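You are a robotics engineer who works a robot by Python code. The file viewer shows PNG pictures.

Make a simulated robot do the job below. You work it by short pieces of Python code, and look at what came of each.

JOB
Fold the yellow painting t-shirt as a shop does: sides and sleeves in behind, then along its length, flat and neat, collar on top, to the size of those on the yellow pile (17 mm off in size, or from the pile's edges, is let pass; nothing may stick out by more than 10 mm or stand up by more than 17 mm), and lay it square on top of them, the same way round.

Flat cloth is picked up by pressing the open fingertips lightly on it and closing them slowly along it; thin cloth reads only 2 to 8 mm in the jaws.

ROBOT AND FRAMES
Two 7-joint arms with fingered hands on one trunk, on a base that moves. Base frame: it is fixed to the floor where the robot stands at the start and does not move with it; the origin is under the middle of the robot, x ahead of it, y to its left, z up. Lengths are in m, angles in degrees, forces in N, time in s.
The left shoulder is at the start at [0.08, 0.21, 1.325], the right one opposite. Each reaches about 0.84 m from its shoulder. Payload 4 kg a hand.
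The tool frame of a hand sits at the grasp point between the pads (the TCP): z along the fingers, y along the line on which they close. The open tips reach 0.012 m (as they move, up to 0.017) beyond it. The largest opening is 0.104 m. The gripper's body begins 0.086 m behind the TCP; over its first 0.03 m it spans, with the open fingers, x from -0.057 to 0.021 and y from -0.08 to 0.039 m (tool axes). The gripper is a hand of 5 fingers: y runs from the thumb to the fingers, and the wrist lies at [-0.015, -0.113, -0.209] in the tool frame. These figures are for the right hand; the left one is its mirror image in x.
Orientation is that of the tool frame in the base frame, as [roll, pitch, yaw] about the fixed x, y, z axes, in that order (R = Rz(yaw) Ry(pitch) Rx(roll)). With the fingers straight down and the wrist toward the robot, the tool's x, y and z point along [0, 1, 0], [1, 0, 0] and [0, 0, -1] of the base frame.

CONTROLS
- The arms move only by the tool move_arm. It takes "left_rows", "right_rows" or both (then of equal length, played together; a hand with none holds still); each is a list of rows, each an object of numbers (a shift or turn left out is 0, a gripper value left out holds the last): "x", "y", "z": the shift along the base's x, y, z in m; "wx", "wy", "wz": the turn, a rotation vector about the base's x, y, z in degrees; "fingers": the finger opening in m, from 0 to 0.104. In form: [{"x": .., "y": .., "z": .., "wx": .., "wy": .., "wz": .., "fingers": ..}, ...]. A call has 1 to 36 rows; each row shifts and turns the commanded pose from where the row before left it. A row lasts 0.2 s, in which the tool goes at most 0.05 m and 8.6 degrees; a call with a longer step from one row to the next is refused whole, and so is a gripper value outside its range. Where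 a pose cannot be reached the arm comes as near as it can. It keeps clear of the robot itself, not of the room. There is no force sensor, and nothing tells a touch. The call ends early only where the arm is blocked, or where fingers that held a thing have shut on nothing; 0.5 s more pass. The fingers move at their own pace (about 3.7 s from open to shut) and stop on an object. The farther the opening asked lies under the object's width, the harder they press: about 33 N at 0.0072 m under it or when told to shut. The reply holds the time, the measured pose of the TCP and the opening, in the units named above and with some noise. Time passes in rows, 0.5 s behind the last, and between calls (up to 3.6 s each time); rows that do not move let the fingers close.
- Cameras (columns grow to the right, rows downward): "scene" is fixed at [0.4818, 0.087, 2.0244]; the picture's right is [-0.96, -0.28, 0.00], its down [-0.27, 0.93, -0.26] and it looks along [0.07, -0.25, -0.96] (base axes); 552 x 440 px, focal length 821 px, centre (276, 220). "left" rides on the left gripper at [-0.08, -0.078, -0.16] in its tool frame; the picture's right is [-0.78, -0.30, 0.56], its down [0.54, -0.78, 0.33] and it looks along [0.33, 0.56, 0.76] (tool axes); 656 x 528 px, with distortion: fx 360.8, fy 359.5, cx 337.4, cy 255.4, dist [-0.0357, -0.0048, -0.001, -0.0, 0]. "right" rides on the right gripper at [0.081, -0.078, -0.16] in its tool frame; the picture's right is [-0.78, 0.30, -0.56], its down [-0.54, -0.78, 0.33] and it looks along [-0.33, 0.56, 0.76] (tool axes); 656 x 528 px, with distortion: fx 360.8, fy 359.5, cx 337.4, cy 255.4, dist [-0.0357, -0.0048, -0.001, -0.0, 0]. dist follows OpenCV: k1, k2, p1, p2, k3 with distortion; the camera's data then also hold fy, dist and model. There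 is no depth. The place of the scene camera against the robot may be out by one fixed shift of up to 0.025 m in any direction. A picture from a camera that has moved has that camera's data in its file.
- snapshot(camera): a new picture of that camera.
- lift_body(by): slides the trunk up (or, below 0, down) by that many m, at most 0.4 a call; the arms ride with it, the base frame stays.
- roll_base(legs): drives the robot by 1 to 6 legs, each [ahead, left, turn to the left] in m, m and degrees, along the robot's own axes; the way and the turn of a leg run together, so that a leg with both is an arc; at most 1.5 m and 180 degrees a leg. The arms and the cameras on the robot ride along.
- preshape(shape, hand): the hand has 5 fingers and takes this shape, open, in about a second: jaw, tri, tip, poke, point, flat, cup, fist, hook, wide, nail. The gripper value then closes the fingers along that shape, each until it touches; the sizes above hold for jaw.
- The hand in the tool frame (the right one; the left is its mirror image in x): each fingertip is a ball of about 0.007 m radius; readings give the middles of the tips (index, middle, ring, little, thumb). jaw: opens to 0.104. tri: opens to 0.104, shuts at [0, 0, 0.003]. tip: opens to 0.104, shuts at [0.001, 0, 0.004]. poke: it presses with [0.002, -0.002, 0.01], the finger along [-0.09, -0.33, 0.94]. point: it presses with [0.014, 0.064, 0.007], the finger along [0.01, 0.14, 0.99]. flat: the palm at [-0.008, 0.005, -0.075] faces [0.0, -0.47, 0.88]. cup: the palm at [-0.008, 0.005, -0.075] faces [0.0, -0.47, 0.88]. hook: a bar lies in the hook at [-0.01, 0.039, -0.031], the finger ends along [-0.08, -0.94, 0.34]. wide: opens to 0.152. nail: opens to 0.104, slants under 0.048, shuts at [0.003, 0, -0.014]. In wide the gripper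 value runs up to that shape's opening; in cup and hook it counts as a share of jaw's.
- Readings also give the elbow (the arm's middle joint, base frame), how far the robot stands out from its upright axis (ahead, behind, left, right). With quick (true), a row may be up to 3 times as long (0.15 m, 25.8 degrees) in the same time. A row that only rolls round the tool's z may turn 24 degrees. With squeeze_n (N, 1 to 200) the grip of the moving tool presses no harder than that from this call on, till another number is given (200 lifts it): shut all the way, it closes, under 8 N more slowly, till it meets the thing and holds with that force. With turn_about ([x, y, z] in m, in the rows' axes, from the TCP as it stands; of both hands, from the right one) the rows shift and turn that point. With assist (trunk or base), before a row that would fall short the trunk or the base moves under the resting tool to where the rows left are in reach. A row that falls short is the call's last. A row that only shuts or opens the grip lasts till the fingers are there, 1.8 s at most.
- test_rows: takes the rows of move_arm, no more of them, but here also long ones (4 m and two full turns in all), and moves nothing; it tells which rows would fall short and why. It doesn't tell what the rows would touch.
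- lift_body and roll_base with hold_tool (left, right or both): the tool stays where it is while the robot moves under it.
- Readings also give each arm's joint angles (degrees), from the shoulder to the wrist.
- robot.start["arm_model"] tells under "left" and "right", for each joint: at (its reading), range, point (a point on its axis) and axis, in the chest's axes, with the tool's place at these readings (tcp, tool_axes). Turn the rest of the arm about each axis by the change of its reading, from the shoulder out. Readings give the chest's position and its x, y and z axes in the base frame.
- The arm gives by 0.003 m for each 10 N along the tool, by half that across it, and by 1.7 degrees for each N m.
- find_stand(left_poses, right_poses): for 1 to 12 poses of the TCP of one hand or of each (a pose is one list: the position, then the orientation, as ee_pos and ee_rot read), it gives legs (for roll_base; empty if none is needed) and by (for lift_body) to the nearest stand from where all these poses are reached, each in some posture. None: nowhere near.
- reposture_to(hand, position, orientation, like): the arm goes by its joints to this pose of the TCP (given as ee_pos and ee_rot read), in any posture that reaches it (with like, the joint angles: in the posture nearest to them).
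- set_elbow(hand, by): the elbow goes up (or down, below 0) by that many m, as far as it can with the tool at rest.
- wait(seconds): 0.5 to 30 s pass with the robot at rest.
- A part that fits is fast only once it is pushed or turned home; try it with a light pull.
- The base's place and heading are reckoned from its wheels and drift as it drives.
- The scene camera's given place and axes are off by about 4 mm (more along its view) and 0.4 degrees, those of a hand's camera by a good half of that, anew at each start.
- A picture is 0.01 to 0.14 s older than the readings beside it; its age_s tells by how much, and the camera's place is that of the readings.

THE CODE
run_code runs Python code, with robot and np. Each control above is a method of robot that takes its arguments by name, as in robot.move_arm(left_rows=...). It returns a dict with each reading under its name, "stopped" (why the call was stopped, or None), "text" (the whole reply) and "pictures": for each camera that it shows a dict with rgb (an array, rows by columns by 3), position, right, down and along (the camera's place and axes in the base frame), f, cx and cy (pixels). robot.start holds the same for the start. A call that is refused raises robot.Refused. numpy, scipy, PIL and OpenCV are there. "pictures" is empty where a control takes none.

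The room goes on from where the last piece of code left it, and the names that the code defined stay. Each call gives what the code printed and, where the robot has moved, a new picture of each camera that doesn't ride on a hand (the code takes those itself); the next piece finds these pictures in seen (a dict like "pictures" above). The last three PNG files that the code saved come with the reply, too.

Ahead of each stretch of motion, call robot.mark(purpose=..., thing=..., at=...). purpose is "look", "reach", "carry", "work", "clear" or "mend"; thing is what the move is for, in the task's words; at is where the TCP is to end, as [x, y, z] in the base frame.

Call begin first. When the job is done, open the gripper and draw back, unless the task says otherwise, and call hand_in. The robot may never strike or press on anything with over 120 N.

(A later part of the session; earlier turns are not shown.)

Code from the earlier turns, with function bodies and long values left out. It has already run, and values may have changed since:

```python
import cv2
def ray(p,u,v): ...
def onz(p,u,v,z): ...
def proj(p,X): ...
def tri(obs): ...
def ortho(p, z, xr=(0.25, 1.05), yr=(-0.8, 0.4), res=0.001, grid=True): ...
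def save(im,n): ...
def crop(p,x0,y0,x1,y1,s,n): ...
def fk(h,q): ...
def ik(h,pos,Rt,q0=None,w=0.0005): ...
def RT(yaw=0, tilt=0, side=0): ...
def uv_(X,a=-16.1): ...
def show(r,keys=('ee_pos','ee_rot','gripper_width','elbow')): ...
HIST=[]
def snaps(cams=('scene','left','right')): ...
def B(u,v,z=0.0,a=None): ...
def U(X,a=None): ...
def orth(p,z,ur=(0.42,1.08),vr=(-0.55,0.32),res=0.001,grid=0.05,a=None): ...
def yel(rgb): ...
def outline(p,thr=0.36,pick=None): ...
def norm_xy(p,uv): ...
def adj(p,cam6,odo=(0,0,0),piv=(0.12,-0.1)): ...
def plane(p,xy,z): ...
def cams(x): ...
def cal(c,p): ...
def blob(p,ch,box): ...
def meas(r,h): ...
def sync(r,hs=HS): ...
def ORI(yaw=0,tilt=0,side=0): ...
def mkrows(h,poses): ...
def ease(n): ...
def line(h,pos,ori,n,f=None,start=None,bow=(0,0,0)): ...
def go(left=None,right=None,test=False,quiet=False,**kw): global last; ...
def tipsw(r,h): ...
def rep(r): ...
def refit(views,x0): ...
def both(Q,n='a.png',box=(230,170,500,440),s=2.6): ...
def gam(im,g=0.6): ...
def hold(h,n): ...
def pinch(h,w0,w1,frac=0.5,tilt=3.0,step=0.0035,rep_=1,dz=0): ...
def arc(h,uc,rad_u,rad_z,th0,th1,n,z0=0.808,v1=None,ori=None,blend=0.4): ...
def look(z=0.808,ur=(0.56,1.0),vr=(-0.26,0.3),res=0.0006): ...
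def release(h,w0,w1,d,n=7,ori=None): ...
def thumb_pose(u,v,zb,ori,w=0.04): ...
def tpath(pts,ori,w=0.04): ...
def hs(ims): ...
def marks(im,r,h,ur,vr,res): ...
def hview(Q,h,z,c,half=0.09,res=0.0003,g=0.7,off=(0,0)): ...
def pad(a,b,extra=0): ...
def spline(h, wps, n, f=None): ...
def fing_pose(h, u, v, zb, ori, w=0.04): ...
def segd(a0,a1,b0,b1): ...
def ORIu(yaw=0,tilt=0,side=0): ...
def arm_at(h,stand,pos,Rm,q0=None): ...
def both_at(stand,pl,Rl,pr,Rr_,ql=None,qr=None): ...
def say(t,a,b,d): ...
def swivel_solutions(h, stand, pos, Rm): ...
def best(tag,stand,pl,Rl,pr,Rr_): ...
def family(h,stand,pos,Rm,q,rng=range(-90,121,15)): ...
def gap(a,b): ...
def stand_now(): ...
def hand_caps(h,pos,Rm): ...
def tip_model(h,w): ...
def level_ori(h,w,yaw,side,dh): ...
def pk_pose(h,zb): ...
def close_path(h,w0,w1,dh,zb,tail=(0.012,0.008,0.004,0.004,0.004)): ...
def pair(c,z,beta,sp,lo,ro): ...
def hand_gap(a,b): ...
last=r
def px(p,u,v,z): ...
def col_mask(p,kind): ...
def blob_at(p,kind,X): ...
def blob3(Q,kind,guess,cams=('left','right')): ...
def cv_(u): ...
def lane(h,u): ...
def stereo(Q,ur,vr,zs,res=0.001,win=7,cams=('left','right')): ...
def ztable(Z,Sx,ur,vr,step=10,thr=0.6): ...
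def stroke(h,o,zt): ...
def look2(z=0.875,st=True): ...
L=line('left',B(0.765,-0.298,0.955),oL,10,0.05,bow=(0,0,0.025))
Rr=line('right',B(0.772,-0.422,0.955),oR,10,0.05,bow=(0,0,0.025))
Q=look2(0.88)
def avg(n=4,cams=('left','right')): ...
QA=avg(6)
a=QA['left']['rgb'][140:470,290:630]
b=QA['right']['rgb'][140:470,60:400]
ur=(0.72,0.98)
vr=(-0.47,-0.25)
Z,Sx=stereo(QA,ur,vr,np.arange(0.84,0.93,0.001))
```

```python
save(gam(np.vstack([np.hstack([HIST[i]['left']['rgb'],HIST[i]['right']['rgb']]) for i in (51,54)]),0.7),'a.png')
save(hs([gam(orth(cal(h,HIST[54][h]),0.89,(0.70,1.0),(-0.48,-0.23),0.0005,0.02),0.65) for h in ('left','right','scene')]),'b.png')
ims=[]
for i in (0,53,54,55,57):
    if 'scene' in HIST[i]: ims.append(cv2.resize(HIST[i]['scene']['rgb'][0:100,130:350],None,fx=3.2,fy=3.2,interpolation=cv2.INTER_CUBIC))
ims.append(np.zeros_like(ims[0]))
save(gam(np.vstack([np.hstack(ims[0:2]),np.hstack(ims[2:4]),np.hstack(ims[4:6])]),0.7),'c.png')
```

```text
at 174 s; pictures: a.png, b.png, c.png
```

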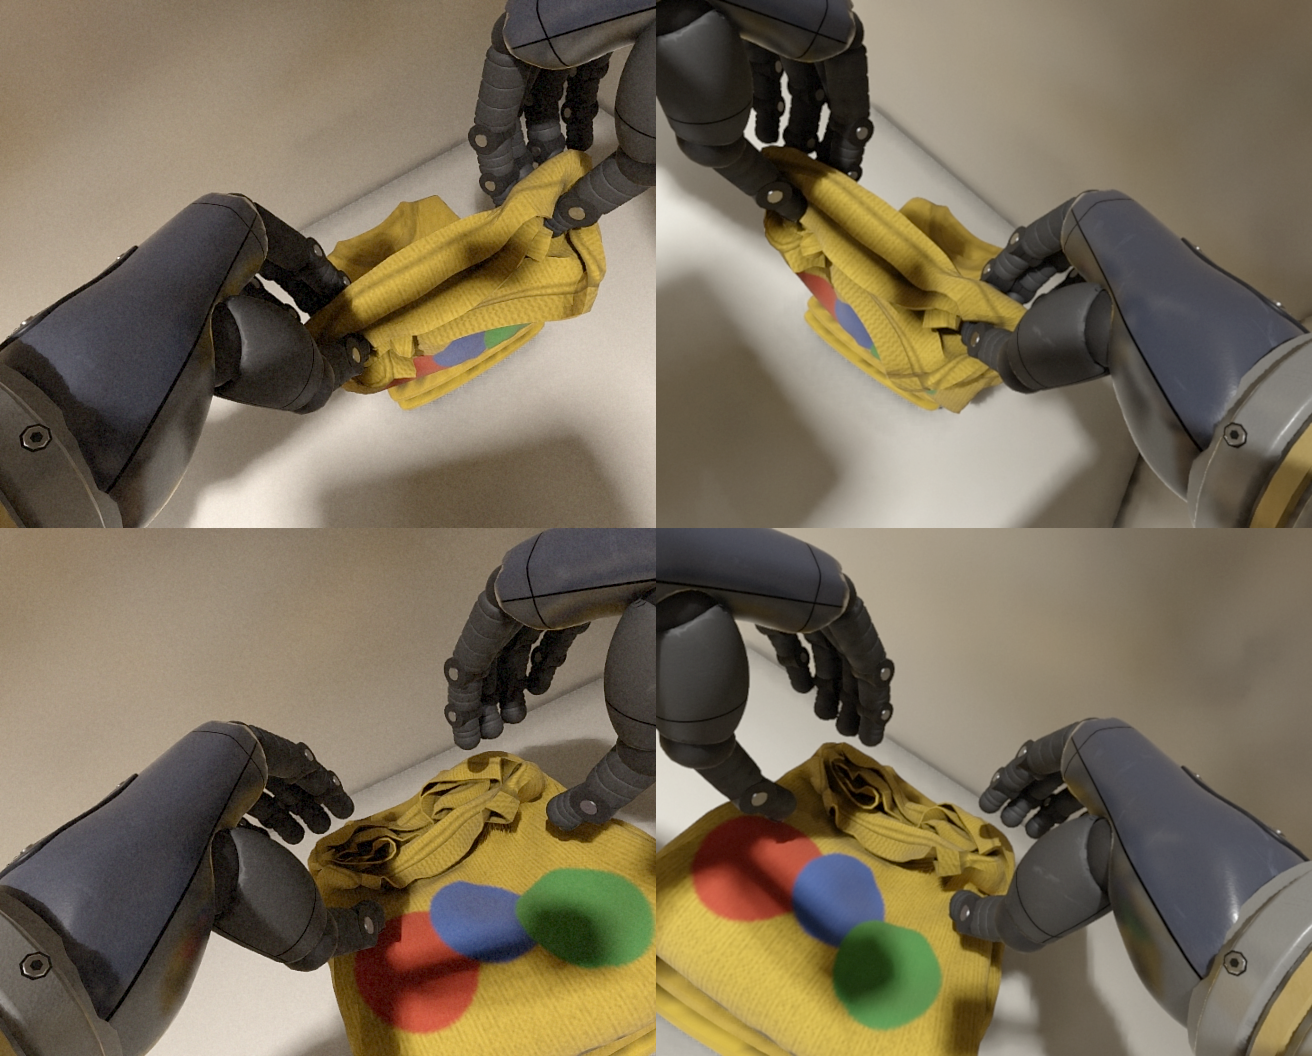

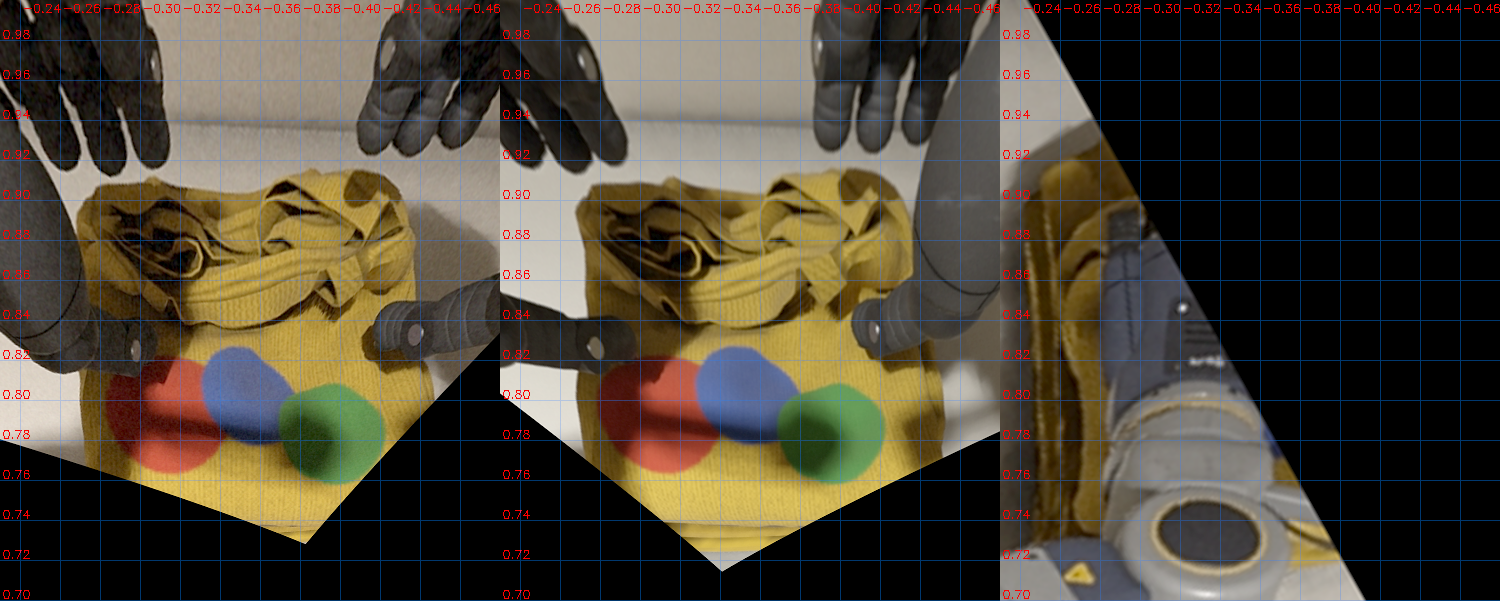

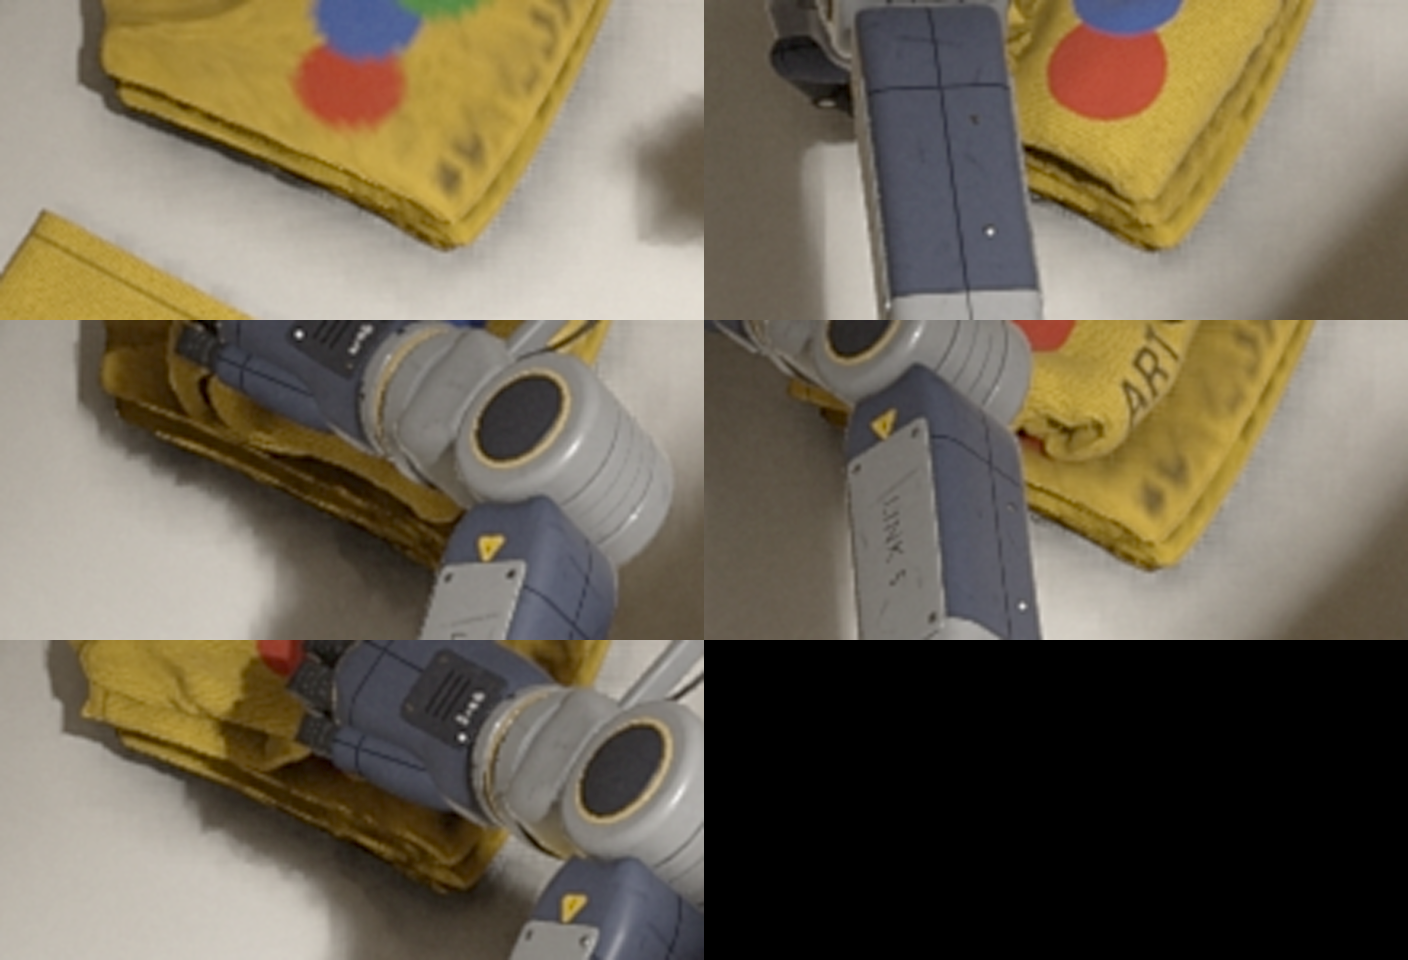

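```python
for i,o in list(enumerate(HIST))[:34]:
    print(i,{c:(U(o[c]['position']).round(2).tolist()) for c in o if c!='scene'},'scene' in o)
save(hs([gam(orth(cal('scene',HIST[0]['scene']),0.857,(0.70,1.0),(-0.48,-0.23),0.0005,0.02),0.65)]+[gam(orth(cal(h,HIST[50][h]),0.857,(0.70,1.0),(-0.48,-0.23),0.0005,0.02),0.65) for h in ('left','right')]),'a.png')
save(gam(np.vstack([np.hstack([HIST[i]['left']['rgb'],HIST[i]['right']['rgb']]) for i in (52,53)]),0.7),'b.png')
save(gam(np.vstack([np.hstack([cv2.resize(HIST[i]['scene']['rgb'],None,fx=1.4,fy=1.4) for i in ii]) for ii in ((0,44),(48,49))]),0.8),'c.png')
```

```text
0 {'left': [0.56, -0.01, 1.26], 'right': [0.43, -0.22, 1.25]} True
1 {'left': [0.56, -0.01, 1.16], 'right': [0.43, -0.22, 1.15]} True
2 {'left': [0.47, 0.04, 1.03], 'right': [0.55, -0.1, 1.03]} True
3 {'left': [0.47, 0.04, 0.97], 'right': [0.55, -0.1, 0.97]} False
4 {'left': [0.46, 0.04, 0.97], 'right': [0.55, -0.1, 0.97]} False
5 {'left': [0.48, 0.04, 0.97], 'right': [0.57, -0.1, 0.97]} False
6 {'left': [0.48, 0.04, 0.97], 'right': [0.57, -0.1, 0.97]} True
7 {'left': [0.48, 0.04, 0.97], 'right': [0.54, -0.1, 0.98]} False
8 {'left': [0.48, 0.04, 0.97], 'right': [0.56, -0.09, 0.97]} False
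9 {'left': [0.48, 0.04, 0.97], 'right': [0.56, -0.09, 0.97]} False
10 {'left': [0.48, 0.04, 0.99], 'right': [0.53, -0.1, 0.98]} False
11 {'left': [0.48, 0.04, 0.99], 'right': [0.53, -0.1, 0.98]} True
12 {'left': [0.48, 0.04, 0.99], 'right': [0.54, -0.1, 0.99]} True
13 {'left': [0.48, 0.04, 0.99], 'right': [0.54, -0.1, 0.97]} False
14 {'left': [0.58, 0.04, 1.08], 'right': [0.59, -0.1, 1.01]} True
15 {'left': [0.68, 0.04, 1.02], 'right': [0.63, -0.1, 0.99]} True
16 {'left': [0.77, 0.04, 1.01], 'right': [0.71, -0.1, 1.0]} True
17 {'left': [0.77, 0.04, 1.02], 'right': [0.72, -0.1, 1.02]} True
18 {'left': [0.63, 0.05, 0.96], 'right': [0.56, -0.11, 0.96]} True
19 {'left': [0.74, 0.05, 0.98], 'right': [0.65, -0.1, 0.98]} True
20 {'left': [0.74, 0.05, 0.98], 'right': [0.66, -0.1, 0.98]} True
21 {'left': [0.89, 0.04, 1.0], 'right': [0.81, -0.1, 1.0]} True
22 {'left': [0.89, 0.04, 0.97], 'right': [0.81, -0.1, 0.97]} False
23 {'left': [0.88, 0.04, 0.97], 'right': [0.8, -0.1, 0.97]} False
24 {'left': [0.76, 0.04, 1.07], 'right': [0.76, -0.1, 1.0]} True
25 {'left': [0.62, 0.05, 0.98], 'right': [0.69, -0.1, 0.95]} True
26 {'left': [0.71, 0.05, 1.0], 'right': [0.71, -0.1, 0.95]} True
27 {'left': [0.81, 0.04, 1.03], 'right': [0.78, -0.1, 0.98]} True
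28 {'left': [0.63, 0.05, 0.95], 'right': [0.69, -0.1, 0.93]} True
29 {'left': [0.62, 0.05, 0.93], 'right': [0.84, -0.08, 1.02]} True
30 {'left': [0.62, 0.04, 0.93], 'right': [0.69, -0.14, 1.04]} True
31 {'left': [0.75, 0.03, 1.02], 'right': [0.69, -0.14, 1.04]} True
32 {'left': [0.62, 0.04, 1.04], 'right': [0.69, -0.14, 1.04]} True
33 {'left': [0.62, 0.09, 1.04], 'right': [0.69, -0.08, 1.04]} True
at 174 s; pictures: a.png, b.png, c.png
```

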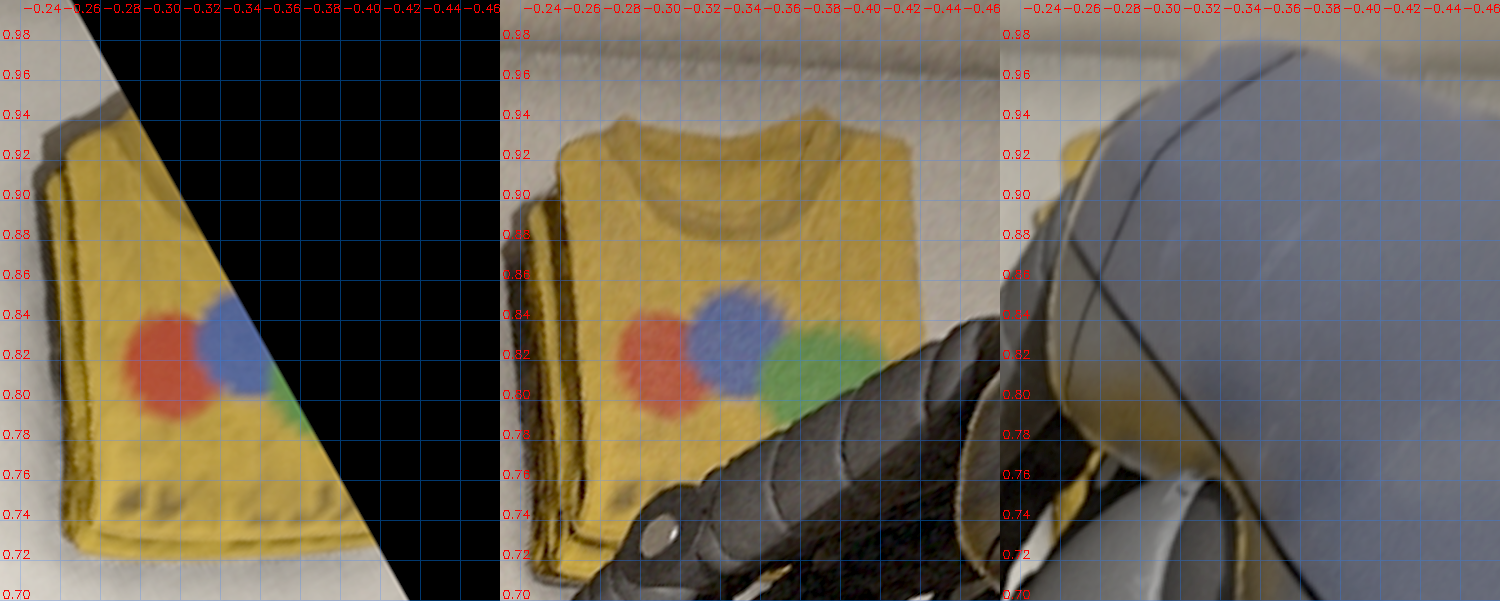

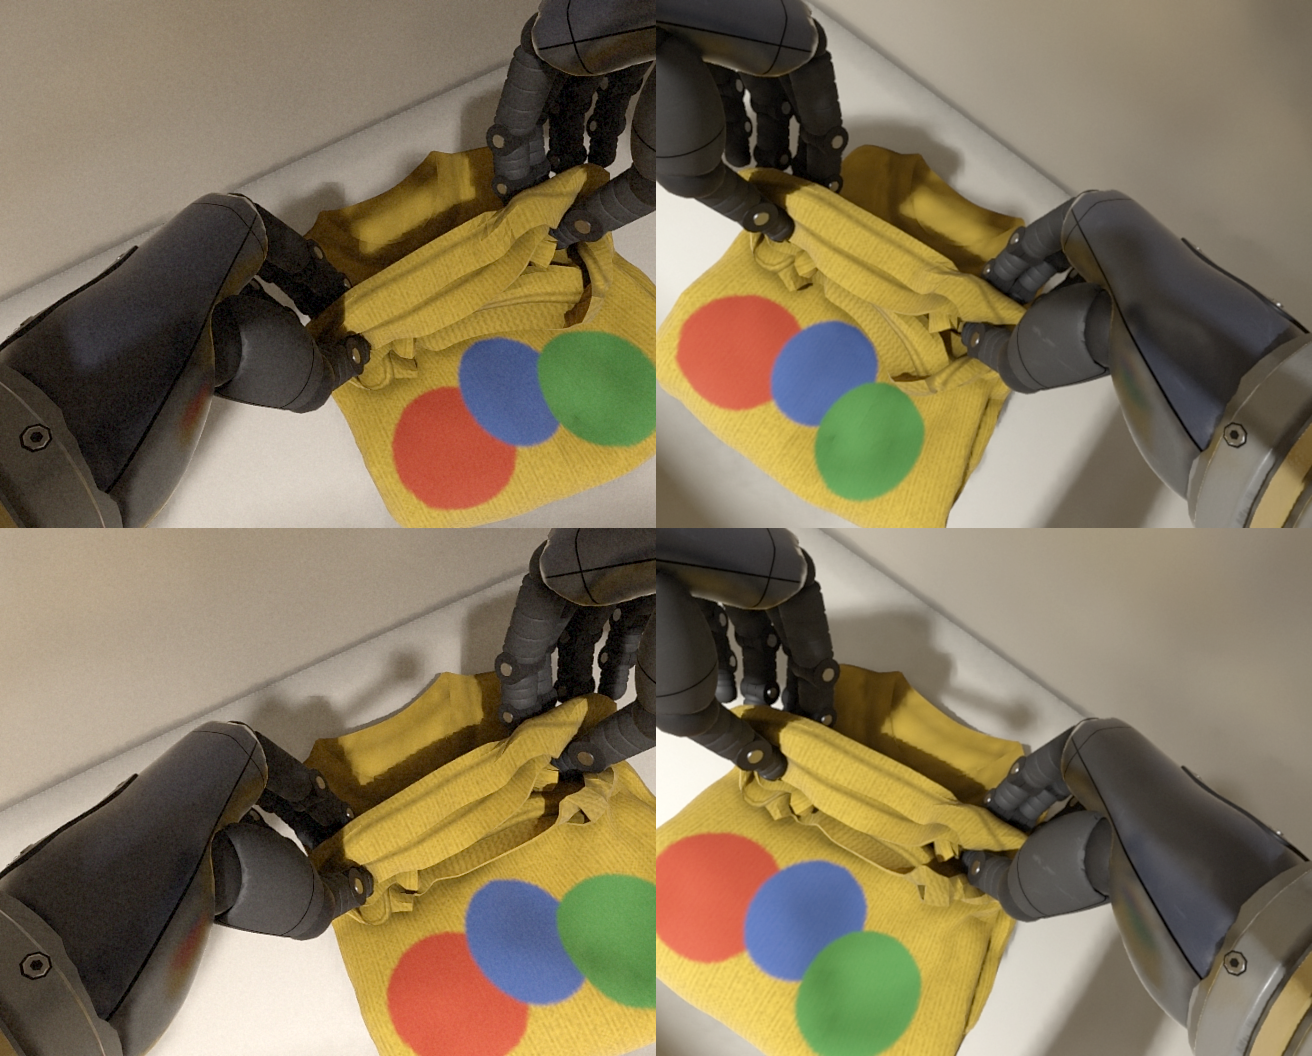

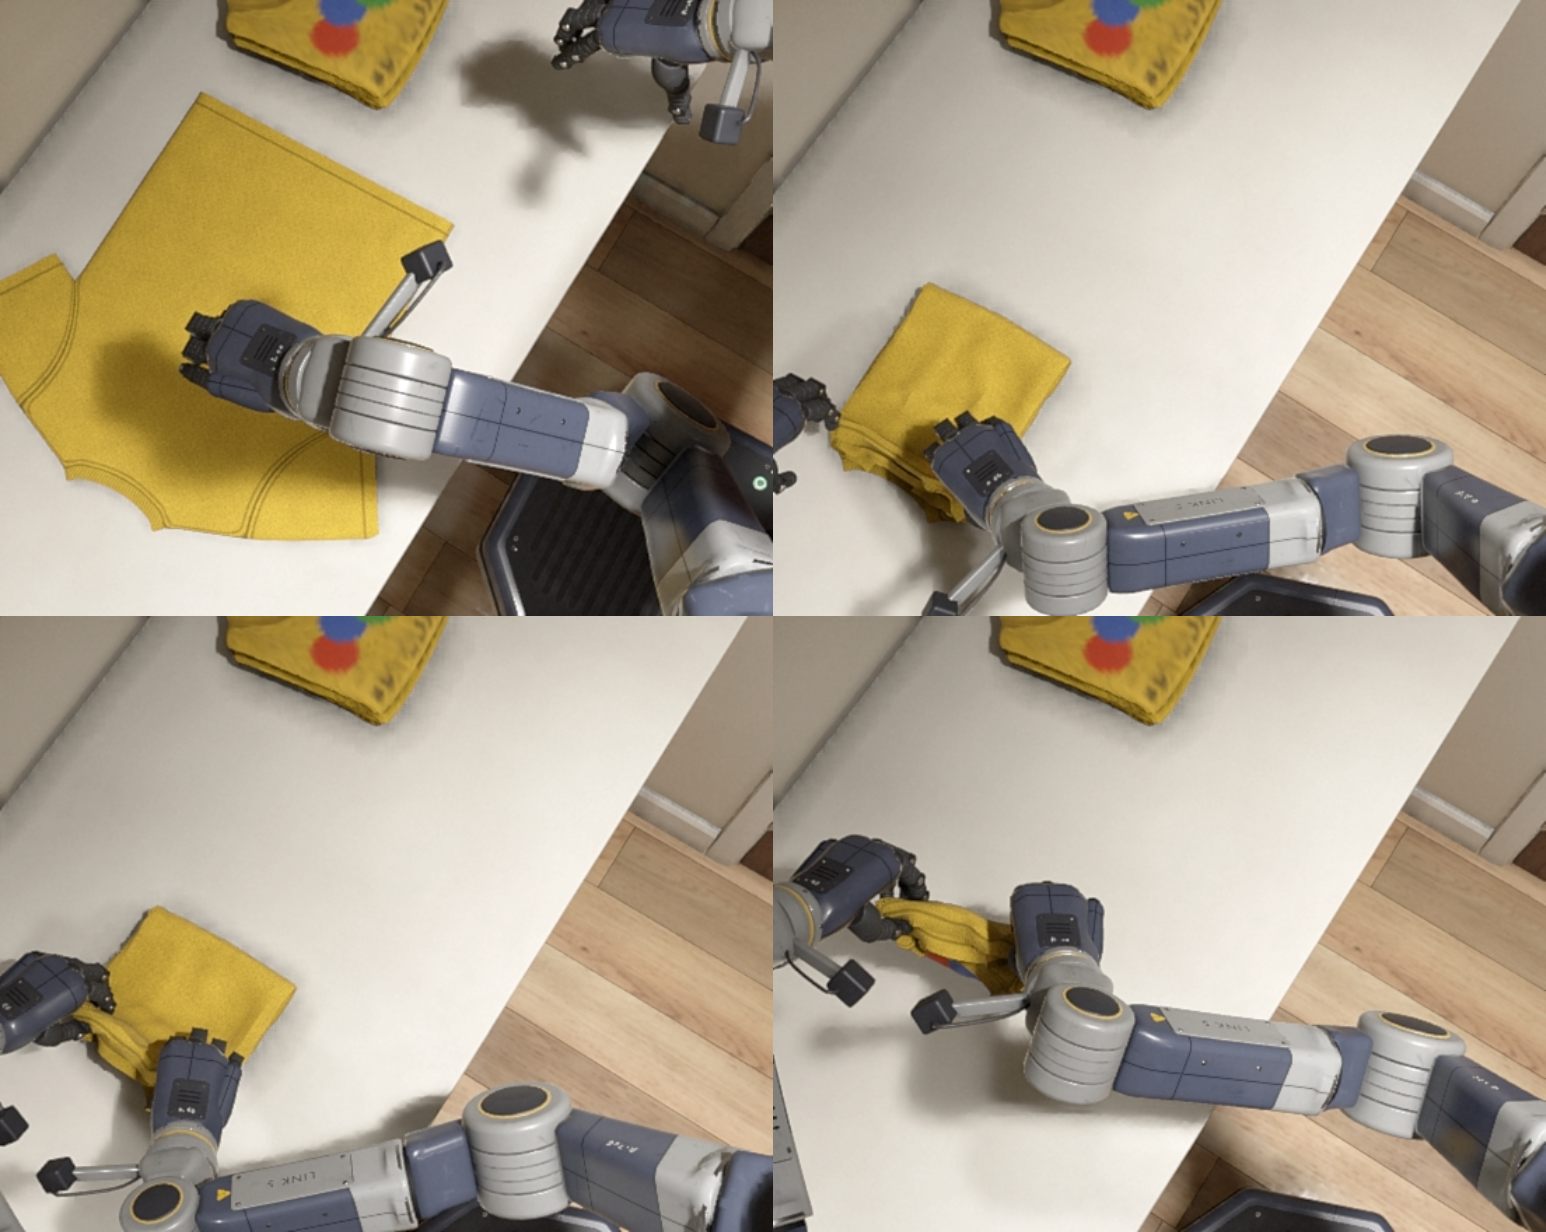

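```python
pl=cal('left',QA['left']); pr=cal('right',QA['right'])
def LP(x,y): return (pl,290+(x+0.5)/3.5-0.5,140+(y+0.5)/3.5-0.5)
def RP(x,y): return (pr,60+(x+0.5)/3.5-0.5,140+(y+0.5)/3.5-0.5)
for n,a,b in [('left corner',(285,776),(277,425)),('A top',(362,652),(392,412)),('A bl',(338,755),(318,465)),('A br',(412,715),(378,510)),('R br',(520,690),(473,577)),('T bottom',(570,665),(517,605)),('T top r',(548,565),(600,547)),('L top',(625,455),(730,555)),('L corner',(690,522),(708,642)),('B tl',(790,330),(895,620)),('B bl',(850,403),(862,702)),('pile nl',(325,1028),(85,600)),('pile nr',(1098,625),(835,1005))]:
    X,e=tri([LP(*a),RP(*b)]); print(n,U(X).round(4),e)
for z in (0.885,0.895,0.905): print('right corner',z,U(onz(*LP(1049,328),z)).round(4),U(onz(*LP(1025,395),z-0.015)).round(4))
for tilt in (45,55):
  for dy in (15,20,25):
    a=(B(0.79,-0.312,0.878),ORI(5-dy,tilt,0)); b=(B(0.80,-0.43,0.878),ORI(5+dy,tilt,0)); print(tilt,dy,round(hand_gap(a,b),3))
```

```text
left corner [ 0.7776 -0.2932  0.8868] [0.0004, 0.0004]
A top [ 0.7775 -0.3185  0.9139] [0.0, 0.0]
A bl [ 0.7769 -0.3042  0.885 ] [0.0003, 0.0003]
A br [ 0.7746 -0.3207  0.889 ] [0.0012, 0.0012]
R br [ 0.7763 -0.3413  0.8801] [0.0005, 0.0005]
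T bottom [ 0.7759 -0.352   0.881 ] [0.0005, 0.0005]
T top r [ 0.7944 -0.358   0.8863] [0.0002, 0.0002]
L top [ 0.804  -0.3815  0.8949] [0.0002, 0.0002]
L corner [ 0.7925 -0.3872  0.8807] [0.0003, 0.0003]
B tl [ 0.8022 -0.417   0.9091] [0.0001, 0.0001]
B bl [ 0.7893 -0.4202  0.898 ] [0.0, 0.0]
pile nl [ 0.7457 -0.2756  0.8437] [0.0004, 0.0004]
pile nr [ 0.7576 -0.4512  0.8383] [0.0023, 0.0023]
right corner 0.885 [ 0.7927 -0.4649  0.885 ] [ 0.7906 -0.4595  0.87  ]
right corner 0.895 [ 0.7864 -0.4588  0.895 ] [ 0.7848 -0.454   0.88  ]
right corner 0.905 [ 0.7802 -0.4527  0.905 ] [ 0.7791 -0.4485  0.89  ]
45 15 0.004
45 20 0.038
45 25 0.073
55 15 0.008
55 20 0.043
55 25 0.079
at 174 s; pictures: none, as the robot has not moved
```

```python
oL=ORI(-14,47,0); oR=ORI(24,47,0)
pL=thumb_pose(0.722,-0.300,0.872,oL,0.07); pR=thumb_pose(0.730,-0.450,0.872,oR,0.07)
print(U(pL),U(pR))
L=line('left',pL,oL,9,0.07,bow=B(-0.012,0,0.008)); Rr=line('right',pR,oR,9,0.07,bow=B(-0.012,0,0.008))
print([round(hand_gap(a,b),3) for a,b in zip(L,Rr)])
for h,(p,o) in (('left',(pL,oL)),('right',(pR,oR))):
    print(h,'wrist',U(p+o.apply([0.015 if h=='left' else -0.015,-0.113,-0.209])).round(3),'cam',U(p+o.apply([-0.08 if h=='left' else 0.08,-0.078,-0.16])).round(3))
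t=go(L,Rr,test=True)
print({k:(v if k not in('pictures','text') else None) for k,v in t.items()})
print(last['text'][:2500])
```

```text
[ 0.74779654 -0.3064318   0.91190912] [ 0.75428777 -0.43918639  0.91190912]
[np.float64(0.03), np.float64(0.03), np.float64(0.031), np.float64(0.033), np.float64(0.035), np.float64(0.038), np.float64(0.042), np.float64(0.045), np.float64(0.047)]
left wrist [ 0.528 -0.236  0.972] cam [ 0.563 -0.343  0.964]
right wrist [ 0.55  -0.546  0.972] cam [ 0.566 -0.435  0.964]
every row is in reach
left fingertips at the last pose, as now bent (base frame): [[0.676, -0.486, 0.933], [0.683, -0.47, 0.933], [0.689, -0.454, 0.937], [0.689, -0.437, 0.945], [0.638, -0.46, 0.886]]
right fingertips at the last pose, as now bent (base frame): [[0.656, -0.589, 0.933], [0.659, -0.606, 0.933], [0.661, -0.623, 0.936], [0.655, -0.64, 0.946], [0.613, -0.604, 0.886]]
{'stopped': None, 'text': None, 'every row is in reach': '', 'left fingertips at the last pose, as now bent (base frame)': [[0.676, -0.486, 0.933], [0.683, -0.47, 0.933], [0.689, -0.454, 0.937], [0.689, -0.437, 0.945], [0.638, -0.46, 0.886]], 'right fingertips at the last pose, as now bent (base frame)': [[0.656, -0.589, 0.933], [0.659, -0.606, 0.933], [0.661, -0.623, 0.936], [0.655, -0.64, 0.946], [0.613, -0.604, 0.886]], 'pictures': None}
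time_s: 173.8
left_ee_pos: [0.675, -0.464, 0.9556]
left_ee_rot: [167.4, 14.8, 71.1]
left_gripper_width: 0.0486
left_shape: jaw
left_fingertips: [[-0.0063, 0.0325, 0.0038], [0.0103, 0.032, 0.004], [0.0282, 0.0325, 0.0008], [0.0428, 0.0334, -0.0122], [0.0001, -0.033, 0.0038]]
left_joint angles: [8.1, 42.5, -81.9, 91.5, -5.2, -76.4, 89.0]
left_elbow: [0.599, -0.063, 1.077]
right_ee_pos: [0.6546, -0.5871, 0.9556]
right_ee_rot: [167.3, -14.6, 89.5]
right_gripper_width: 0.0481
right_shape: jaw
right_fingertips: [[0.0063, 0.0322, 0.0039], [-0.0108, 0.0316, 0.0036], [-0.0275, 0.0328, 0.0006], [-0.0432, 0.0337, -0.0117], [0.0002, -0.0324, 0.003]]
right_joint angles: [44.1, 15.4, -28.9, 96.4, 43.8, -72.5, -26.2]
right_elbow: [0.266, -0.491, 1.006]
left joints allow a turn about the tool's z of: [360.0, -130.0]
right joints allow a turn about the tool's z of: [110.0, -160.0]
trunk travel left (down, up): [-0.675, 0.165]
robot x, y, heading: [0.2492, -0.2104, -21.1]
stands out: [0.58, 0.27, 0.32, 0.38]
chest position: [0.2512, -0.2068, 1.2999]
chest axes: [[0.9337, -0.3581, -0.0024], [0.3581, 0.9337, 0.0006], [0.002, -0.0014, 1.0]]
at 174 s; pictures: scene
```

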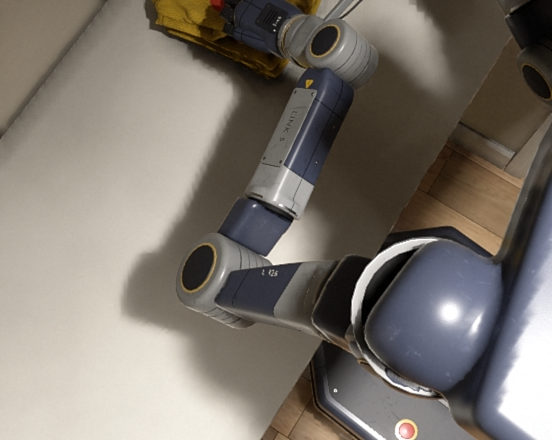

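```python
oL=ORI(-16,47,0); oR=ORI(21,47,0)
pL=thumb_pose(0.722,-0.299,0.872,oL,0.07); pR=thumb_pose(0.730,-0.447,0.872,oR,0.07)
L=line('left',pL,oL,9,0.07,bow=B(-0.012,0,0.008)); Rr=line('right',pR,oR,9,0.07,bow=B(-0.012,0,0.008))
print(min(hand_gap(a,b) for a,b in zip(L,Rr)))
robot.mark(purpose="reach",thing="fold end of the yellow t-shirt",at=[float(x) for x in pR])
r=go(L,Rr)
QB=avg(4,('left','right','scene'))
save(gam(cv2.resize(QB['left']['rgb'],None,fx=2,fy=2,interpolation=cv2.INTER_CUBIC),0.65),'a.png')
save(gam(cv2.resize(QB['right']['rgb'],None,fx=2,fy=2,interpolation=cv2.INTER_CUBIC),0.65),'b.png')
save(gam(cv2.resize(QB['scene']['rgb'][0:130,120:380],None,fx=5,fy=5,interpolation=cv2.INTER_CUBIC),0.7),'c.png')
```

```text
0.029526422230635743
stopped None t 176.0 out [0.55, 0.27, 0.3, 0.4] chest z 1.2995
  left uvz [ 0.7459 -0.3051  0.9122] err mm [-1.7  1.2  0.3] rot err [-0.  -0.1 -0.4] w 0.0702 elb [0.58 0.06 1.06]
     tips [[-0.0062, 0.0421, 0.0039], [0.0112, 0.042, 0.0039], [0.0281, 0.0423, 0.0004], [0.0428, 0.0427, -0.0129], [0.0004, -0.0436, 0.0027]] low [0.9334 0.9333 0.9359 0.9453 0.8714]
  right uvz [ 0.7543 -0.4363  0.9121] err mm [-0.5  1.2  0.2] rot err [ 0.1 -0.2 -0.1] w 0.0699 elb [ 0.32 -0.33  1.  ]
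     tips [[0.0063, 0.0417, 0.0046], [-0.0122, 0.0426, 0.0038], [-0.0277, 0.043, 0.0011], [-0.0424, 0.0447, -0.0137], [-0.0011, -0.0429, 0.0027]] low [0.9326 0.9338 0.9359 0.9471 0.8718]
at 176 s; pictures: scene, a.png, b.png, c.png
```

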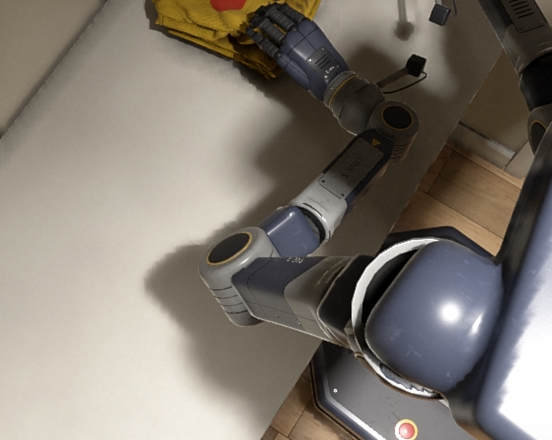

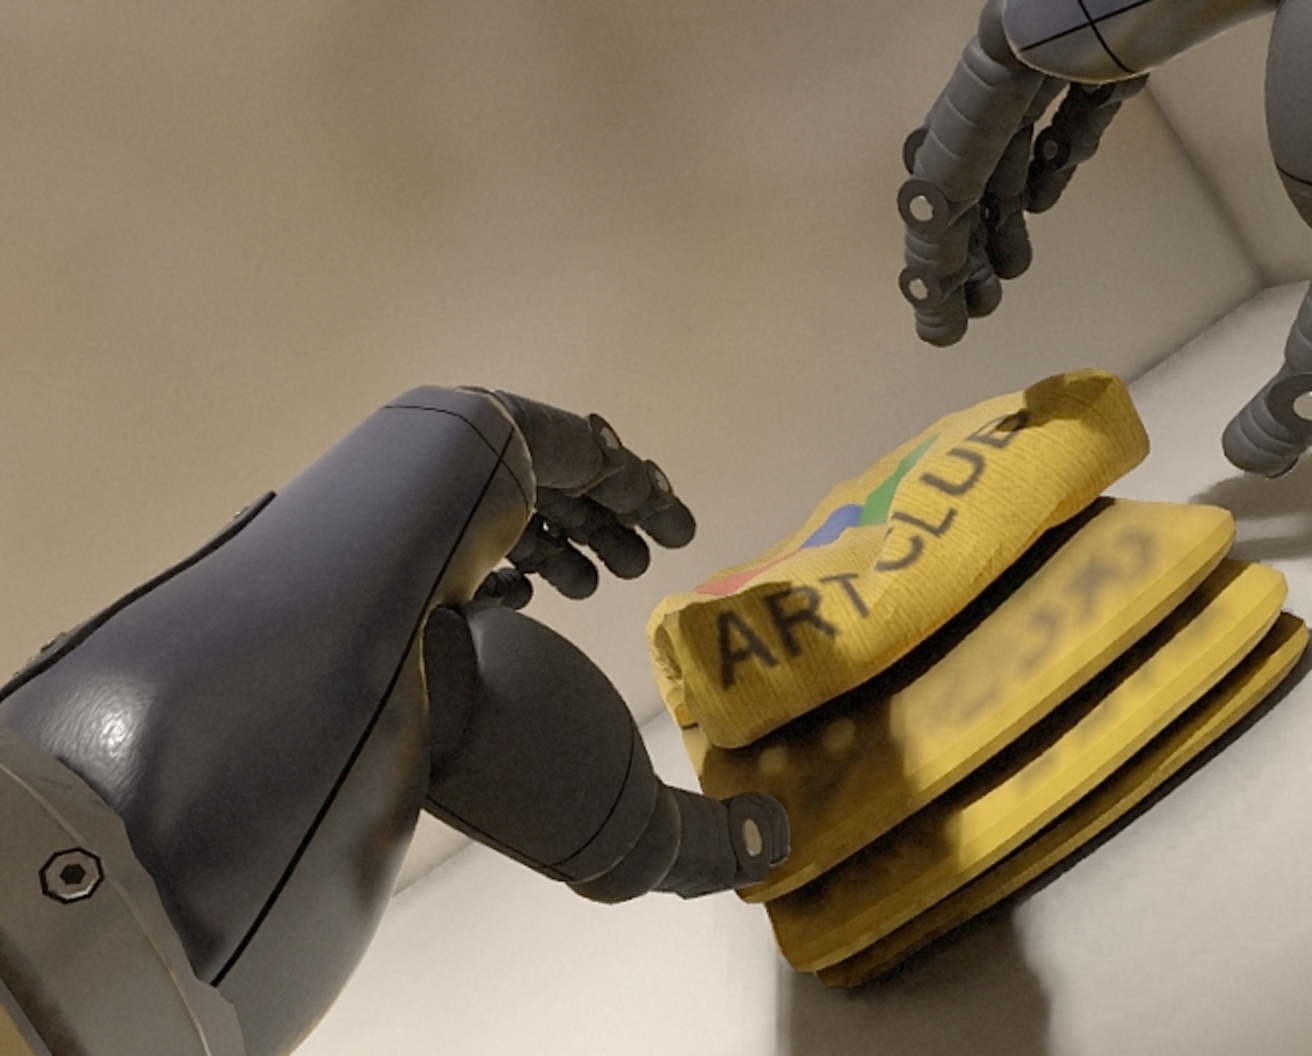

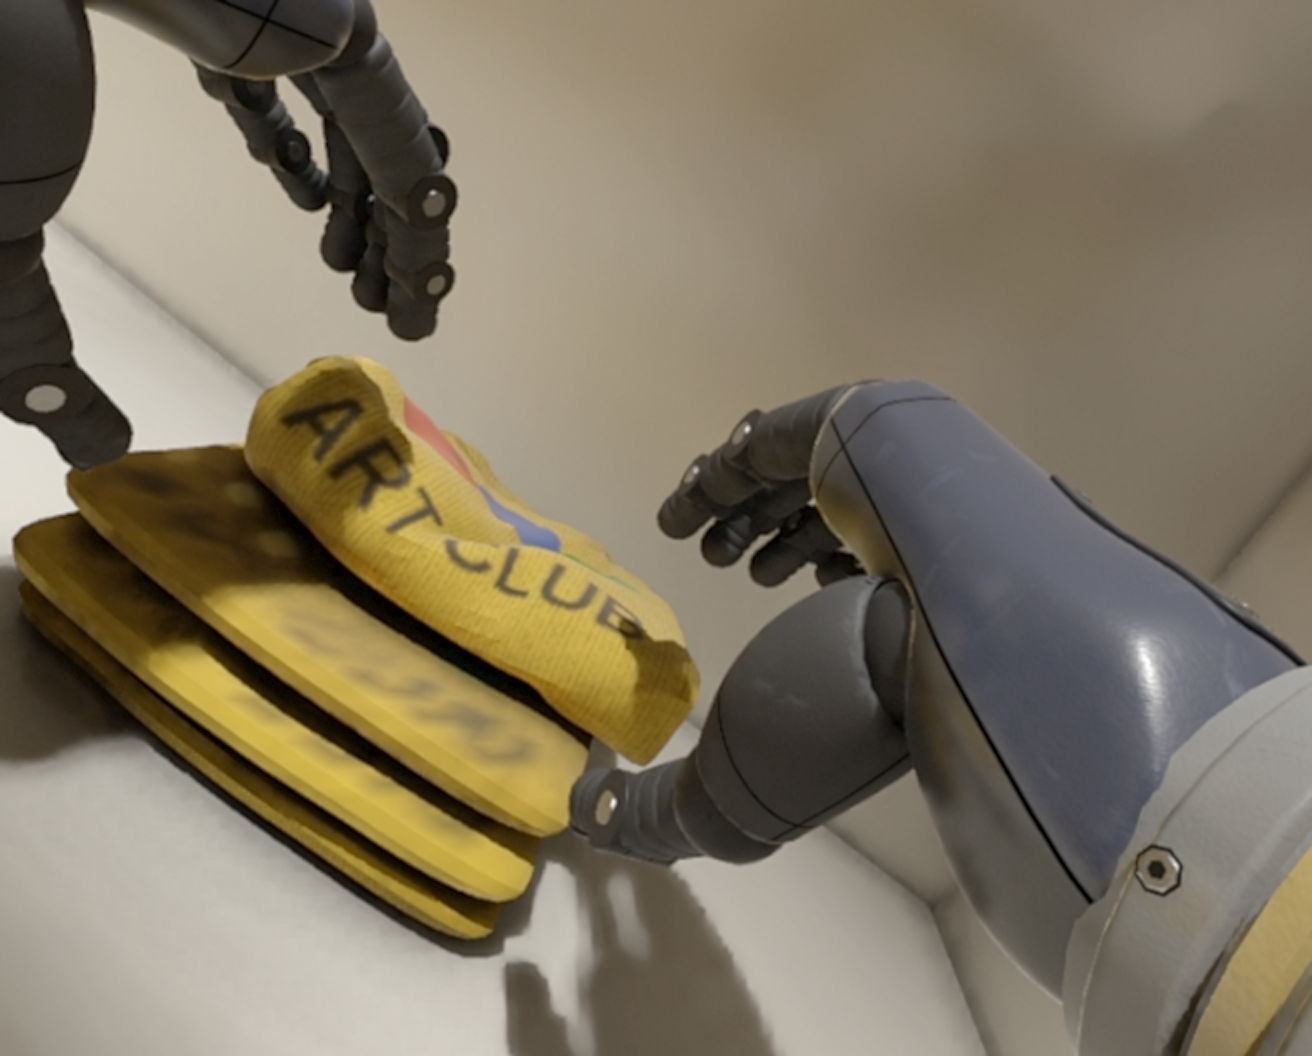

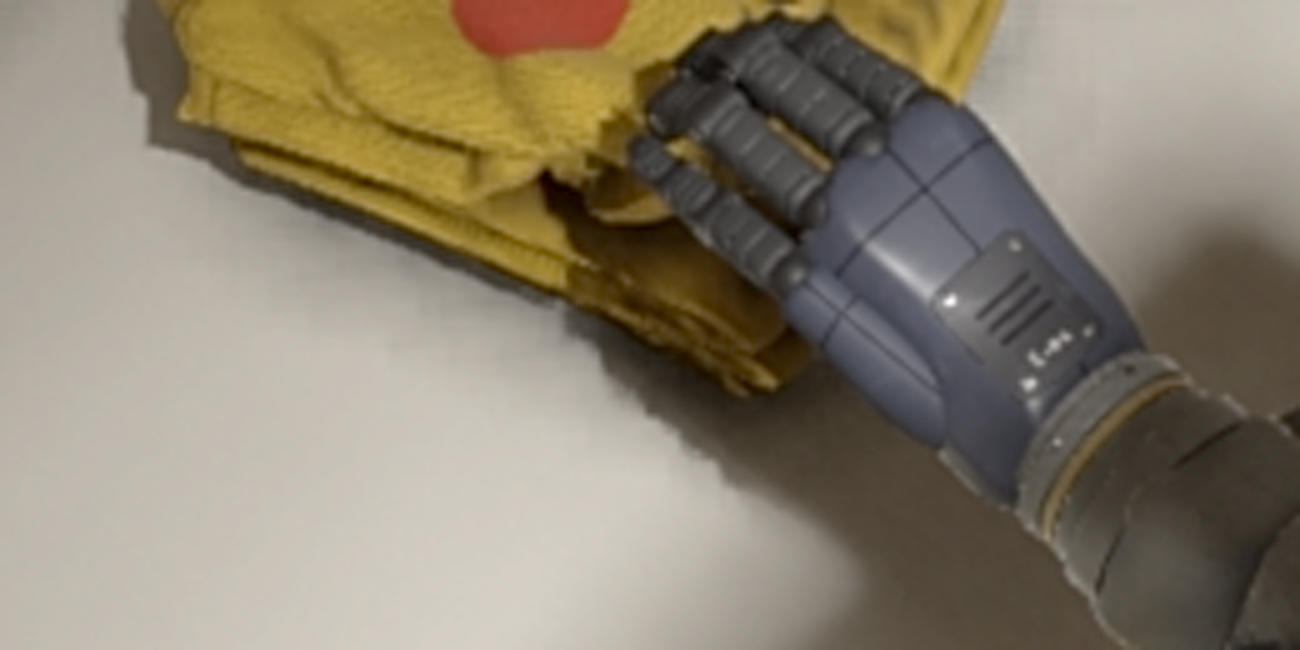

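```python
def front(p,u,vr=(-0.48,-0.25),zr=(0.79,0.94),res=0.0005,grid=0.01):
    vs=np.arange(vr[1],vr[0],-res); zs=np.arange(zr[1],zr[0],-res); V,Zz=np.meshgrid(vs,zs)
    X=B(np.full(V.size,u),V.ravel(),Zz.ravel()).T; uv=proj(p,X).reshape(V.shape+(2,)).astype(np.float32)
    im=cv2.remap(p['rgb'],uv[...,0],uv[...,1],cv2.INTER_CUBIC)
    if grid:
        im=gam(im,0.65).copy(); ov=im.copy()
        for z in np.arange(np.ceil(zr[0]/grid)*grid,zr[1],grid):
            r=int(round((zr[1]-z)/res)); cv2.line(ov,(0,r),(im.shape[1],r),(0,90,255),1)
            for I in(im,ov): cv2.putText(I,'%.2f'%z,(2,r-2),0,0.4,(255,0,0),1)
        for y in np.arange(np.ceil(vr[0]/0.02)*0.02,vr[1],0.02):
            c=int(round((vr[1]-y)/res)); cv2.line(ov,(c,0),(c,im.shape[0]),(0,90,255),1)
            for I in(im,ov): cv2.putText(I,'%.2f'%y,(c+2,12),0,0.4,(255,0,0),1)
        im=cv2.addWeighted(im,0.75,ov,0.25,0)
    return im
PB={h:cal(h,QB[h]) for h in('left','right')}; PA={h:cal(h,QA[h]) for h in('left','right')}
save(np.vstack([np.hstack([front(P[h],0.778,res=0.00035) for h in('left','right')]) for P in (PB,PA)]),'a.png')
def L2(x,y): return (PB['left'],(x+0.5)/2-0.5,(y+0.5)/2-0.5)
def R2(x,y): return (PB['right'],(x+0.5)/2-0.5,(y+0.5)/2-0.5)
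for n,o in [('A top',[L2(728,615),R2(353,404),LP(362,652),RP(392,412)]),('A bl',[L2(722,686),R2(282,420),LP(338,755),RP(318,465)]),('A br',[L2(770,658),R2(319,458),LP(412,715),RP(378,510)]),('R br',[L2(833,633),R2(371,506),LP(520,690),RP(473,577)]),('T bottom',[L2(867,615),R2(394,528),LP(570,665),RP(517,605)]),('L corner',[L2(928,537),R2(500,587),LP(690,522),RP(708,642)]),('B bl',[L2(1005,455),R2(600,624),LP(850,403),RP(862,702)]),('right corner',[L2(1148,455),R2(648,762)]),('right corner top',[L2(1118,378),R2(697,690),LP(1049,328)]),('left corner',[L2(728,746),R2(247,452)]),('pile nl',[L2(752,897),R2(68,480),LP(325,1028),RP(85,600)]),('pile nr',[L2(1232,525),R2(558,825),LP(1098,612),RP(835,1005)])]:
    X,e=tri(o); print(n,U(X).round(4),e)
def sweep(Ps,fn,ds,win=9):
    best=None
    for d in ds:
        I=[np.log(fn(p,d).astype(np.float32)+20) for p in Ps]; I=[i-cv2.GaussianBlur(i,(0,0),8) for i in I]; g=lambda x:cv2.GaussianBlur(x,(0,0),win/2)
        nn=[g((i*i).sum(-1)) for i in I]; s=0;k=0
        for a in range(len(I)):
            for b in range(a): s=s+g((I[a]*I[b]).sum(-1))/np.sqrt(nn[a]*nn[b]+1e-9); k+=1
        s/=k
        if best is None: best=s; D=np.full(s.shape,d)
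        else: m=s>best; D[m]=d; best=np.maximum(best,s)
    return D,best
ur=(0.725,0.795); vr=(-0.46,-0.27)
D,Sx=sweep([PA['left'],PA['right'],PB['left'],PB['right']],lambda p,z:orth(p,z,ur,vr,0.001,0),np.arange(0.835,0.87,0.0005)); ztable(D,Sx,ur,vr,10,0.35)
```

```text
A top [ 0.7832 -0.3168  0.9043] [0.0012, 0.0002, 0.0012, 0.0023]
A bl [ 0.7752 -0.3047  0.8884] [0.001, 0.0001, 0.0002, 0.0011]
A br [ 0.7761 -0.3205  0.8863] [0.0005, 0.0008, 0.0012, 0.0015]
R br [ 0.7755 -0.3417  0.8825] [0.0013, 0.002, 0.0011, 0.0003]
T bottom [ 0.776  -0.3522  0.8812] [0.0011, 0.0015, 0.0007, 0.0004]
L corner [ 0.7923 -0.3866  0.8822] [0.0026, 0.0015, 0.0009, 0.0008]
B bl [ 0.7939 -0.4213  0.891 ] [0.0024, 0.0015, 0.0018, 0.0006]
right corner [ 0.8056 -0.4645  0.8572] [0.0019, 0.0019]
right corner top [ 0.7874 -0.4596  0.8931] [0.0032, 0.003, 0.0003]
left corner [ 0.7934 -0.2902  0.8648] [0.0007, 0.0007]
pile nl [ 0.7452 -0.2775  0.846 ] [0.0017, 0.0007, 0.0014, 0.001]
pile nr [ 0.7551 -0.4481  0.848 ] [0.0015, 0.0016, 0.0013, 0.0019]
  u \ v -275 -285 -295 -305 -315 -325 -335 -345 -355 -365 -375 -385 -395 -405 -415 -425 -435 -445 -455
0.790    860    .    .  835  835  863    .    .  859  859  860  860  861  863  864  862    .    .    .
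0.780      .    .  864  864  863  863  862  860  860  860  854  855  861  859  859  861    .    .    .
0.770      .    .    .  866  857  856    .  850  853  854  855  855  854  856  856  857  852  840    .
0.760      .  840  856  851  853  856  852    .  870  857  858  853  854  856  856  856  854  845  836
0.750    845  845  842  843  842  857  854  870  870  851  853  854  835  855  843  843  843    .  840
0.740    847  835  842  842  842  842  842  853  853  842  854  838  839  840  841  841  844    .    .
0.730    858    .  856    .  858    .    .  857  861  870  870  839  840  841  842  847  846    .    .
at 176 s; pictures: a.png
```

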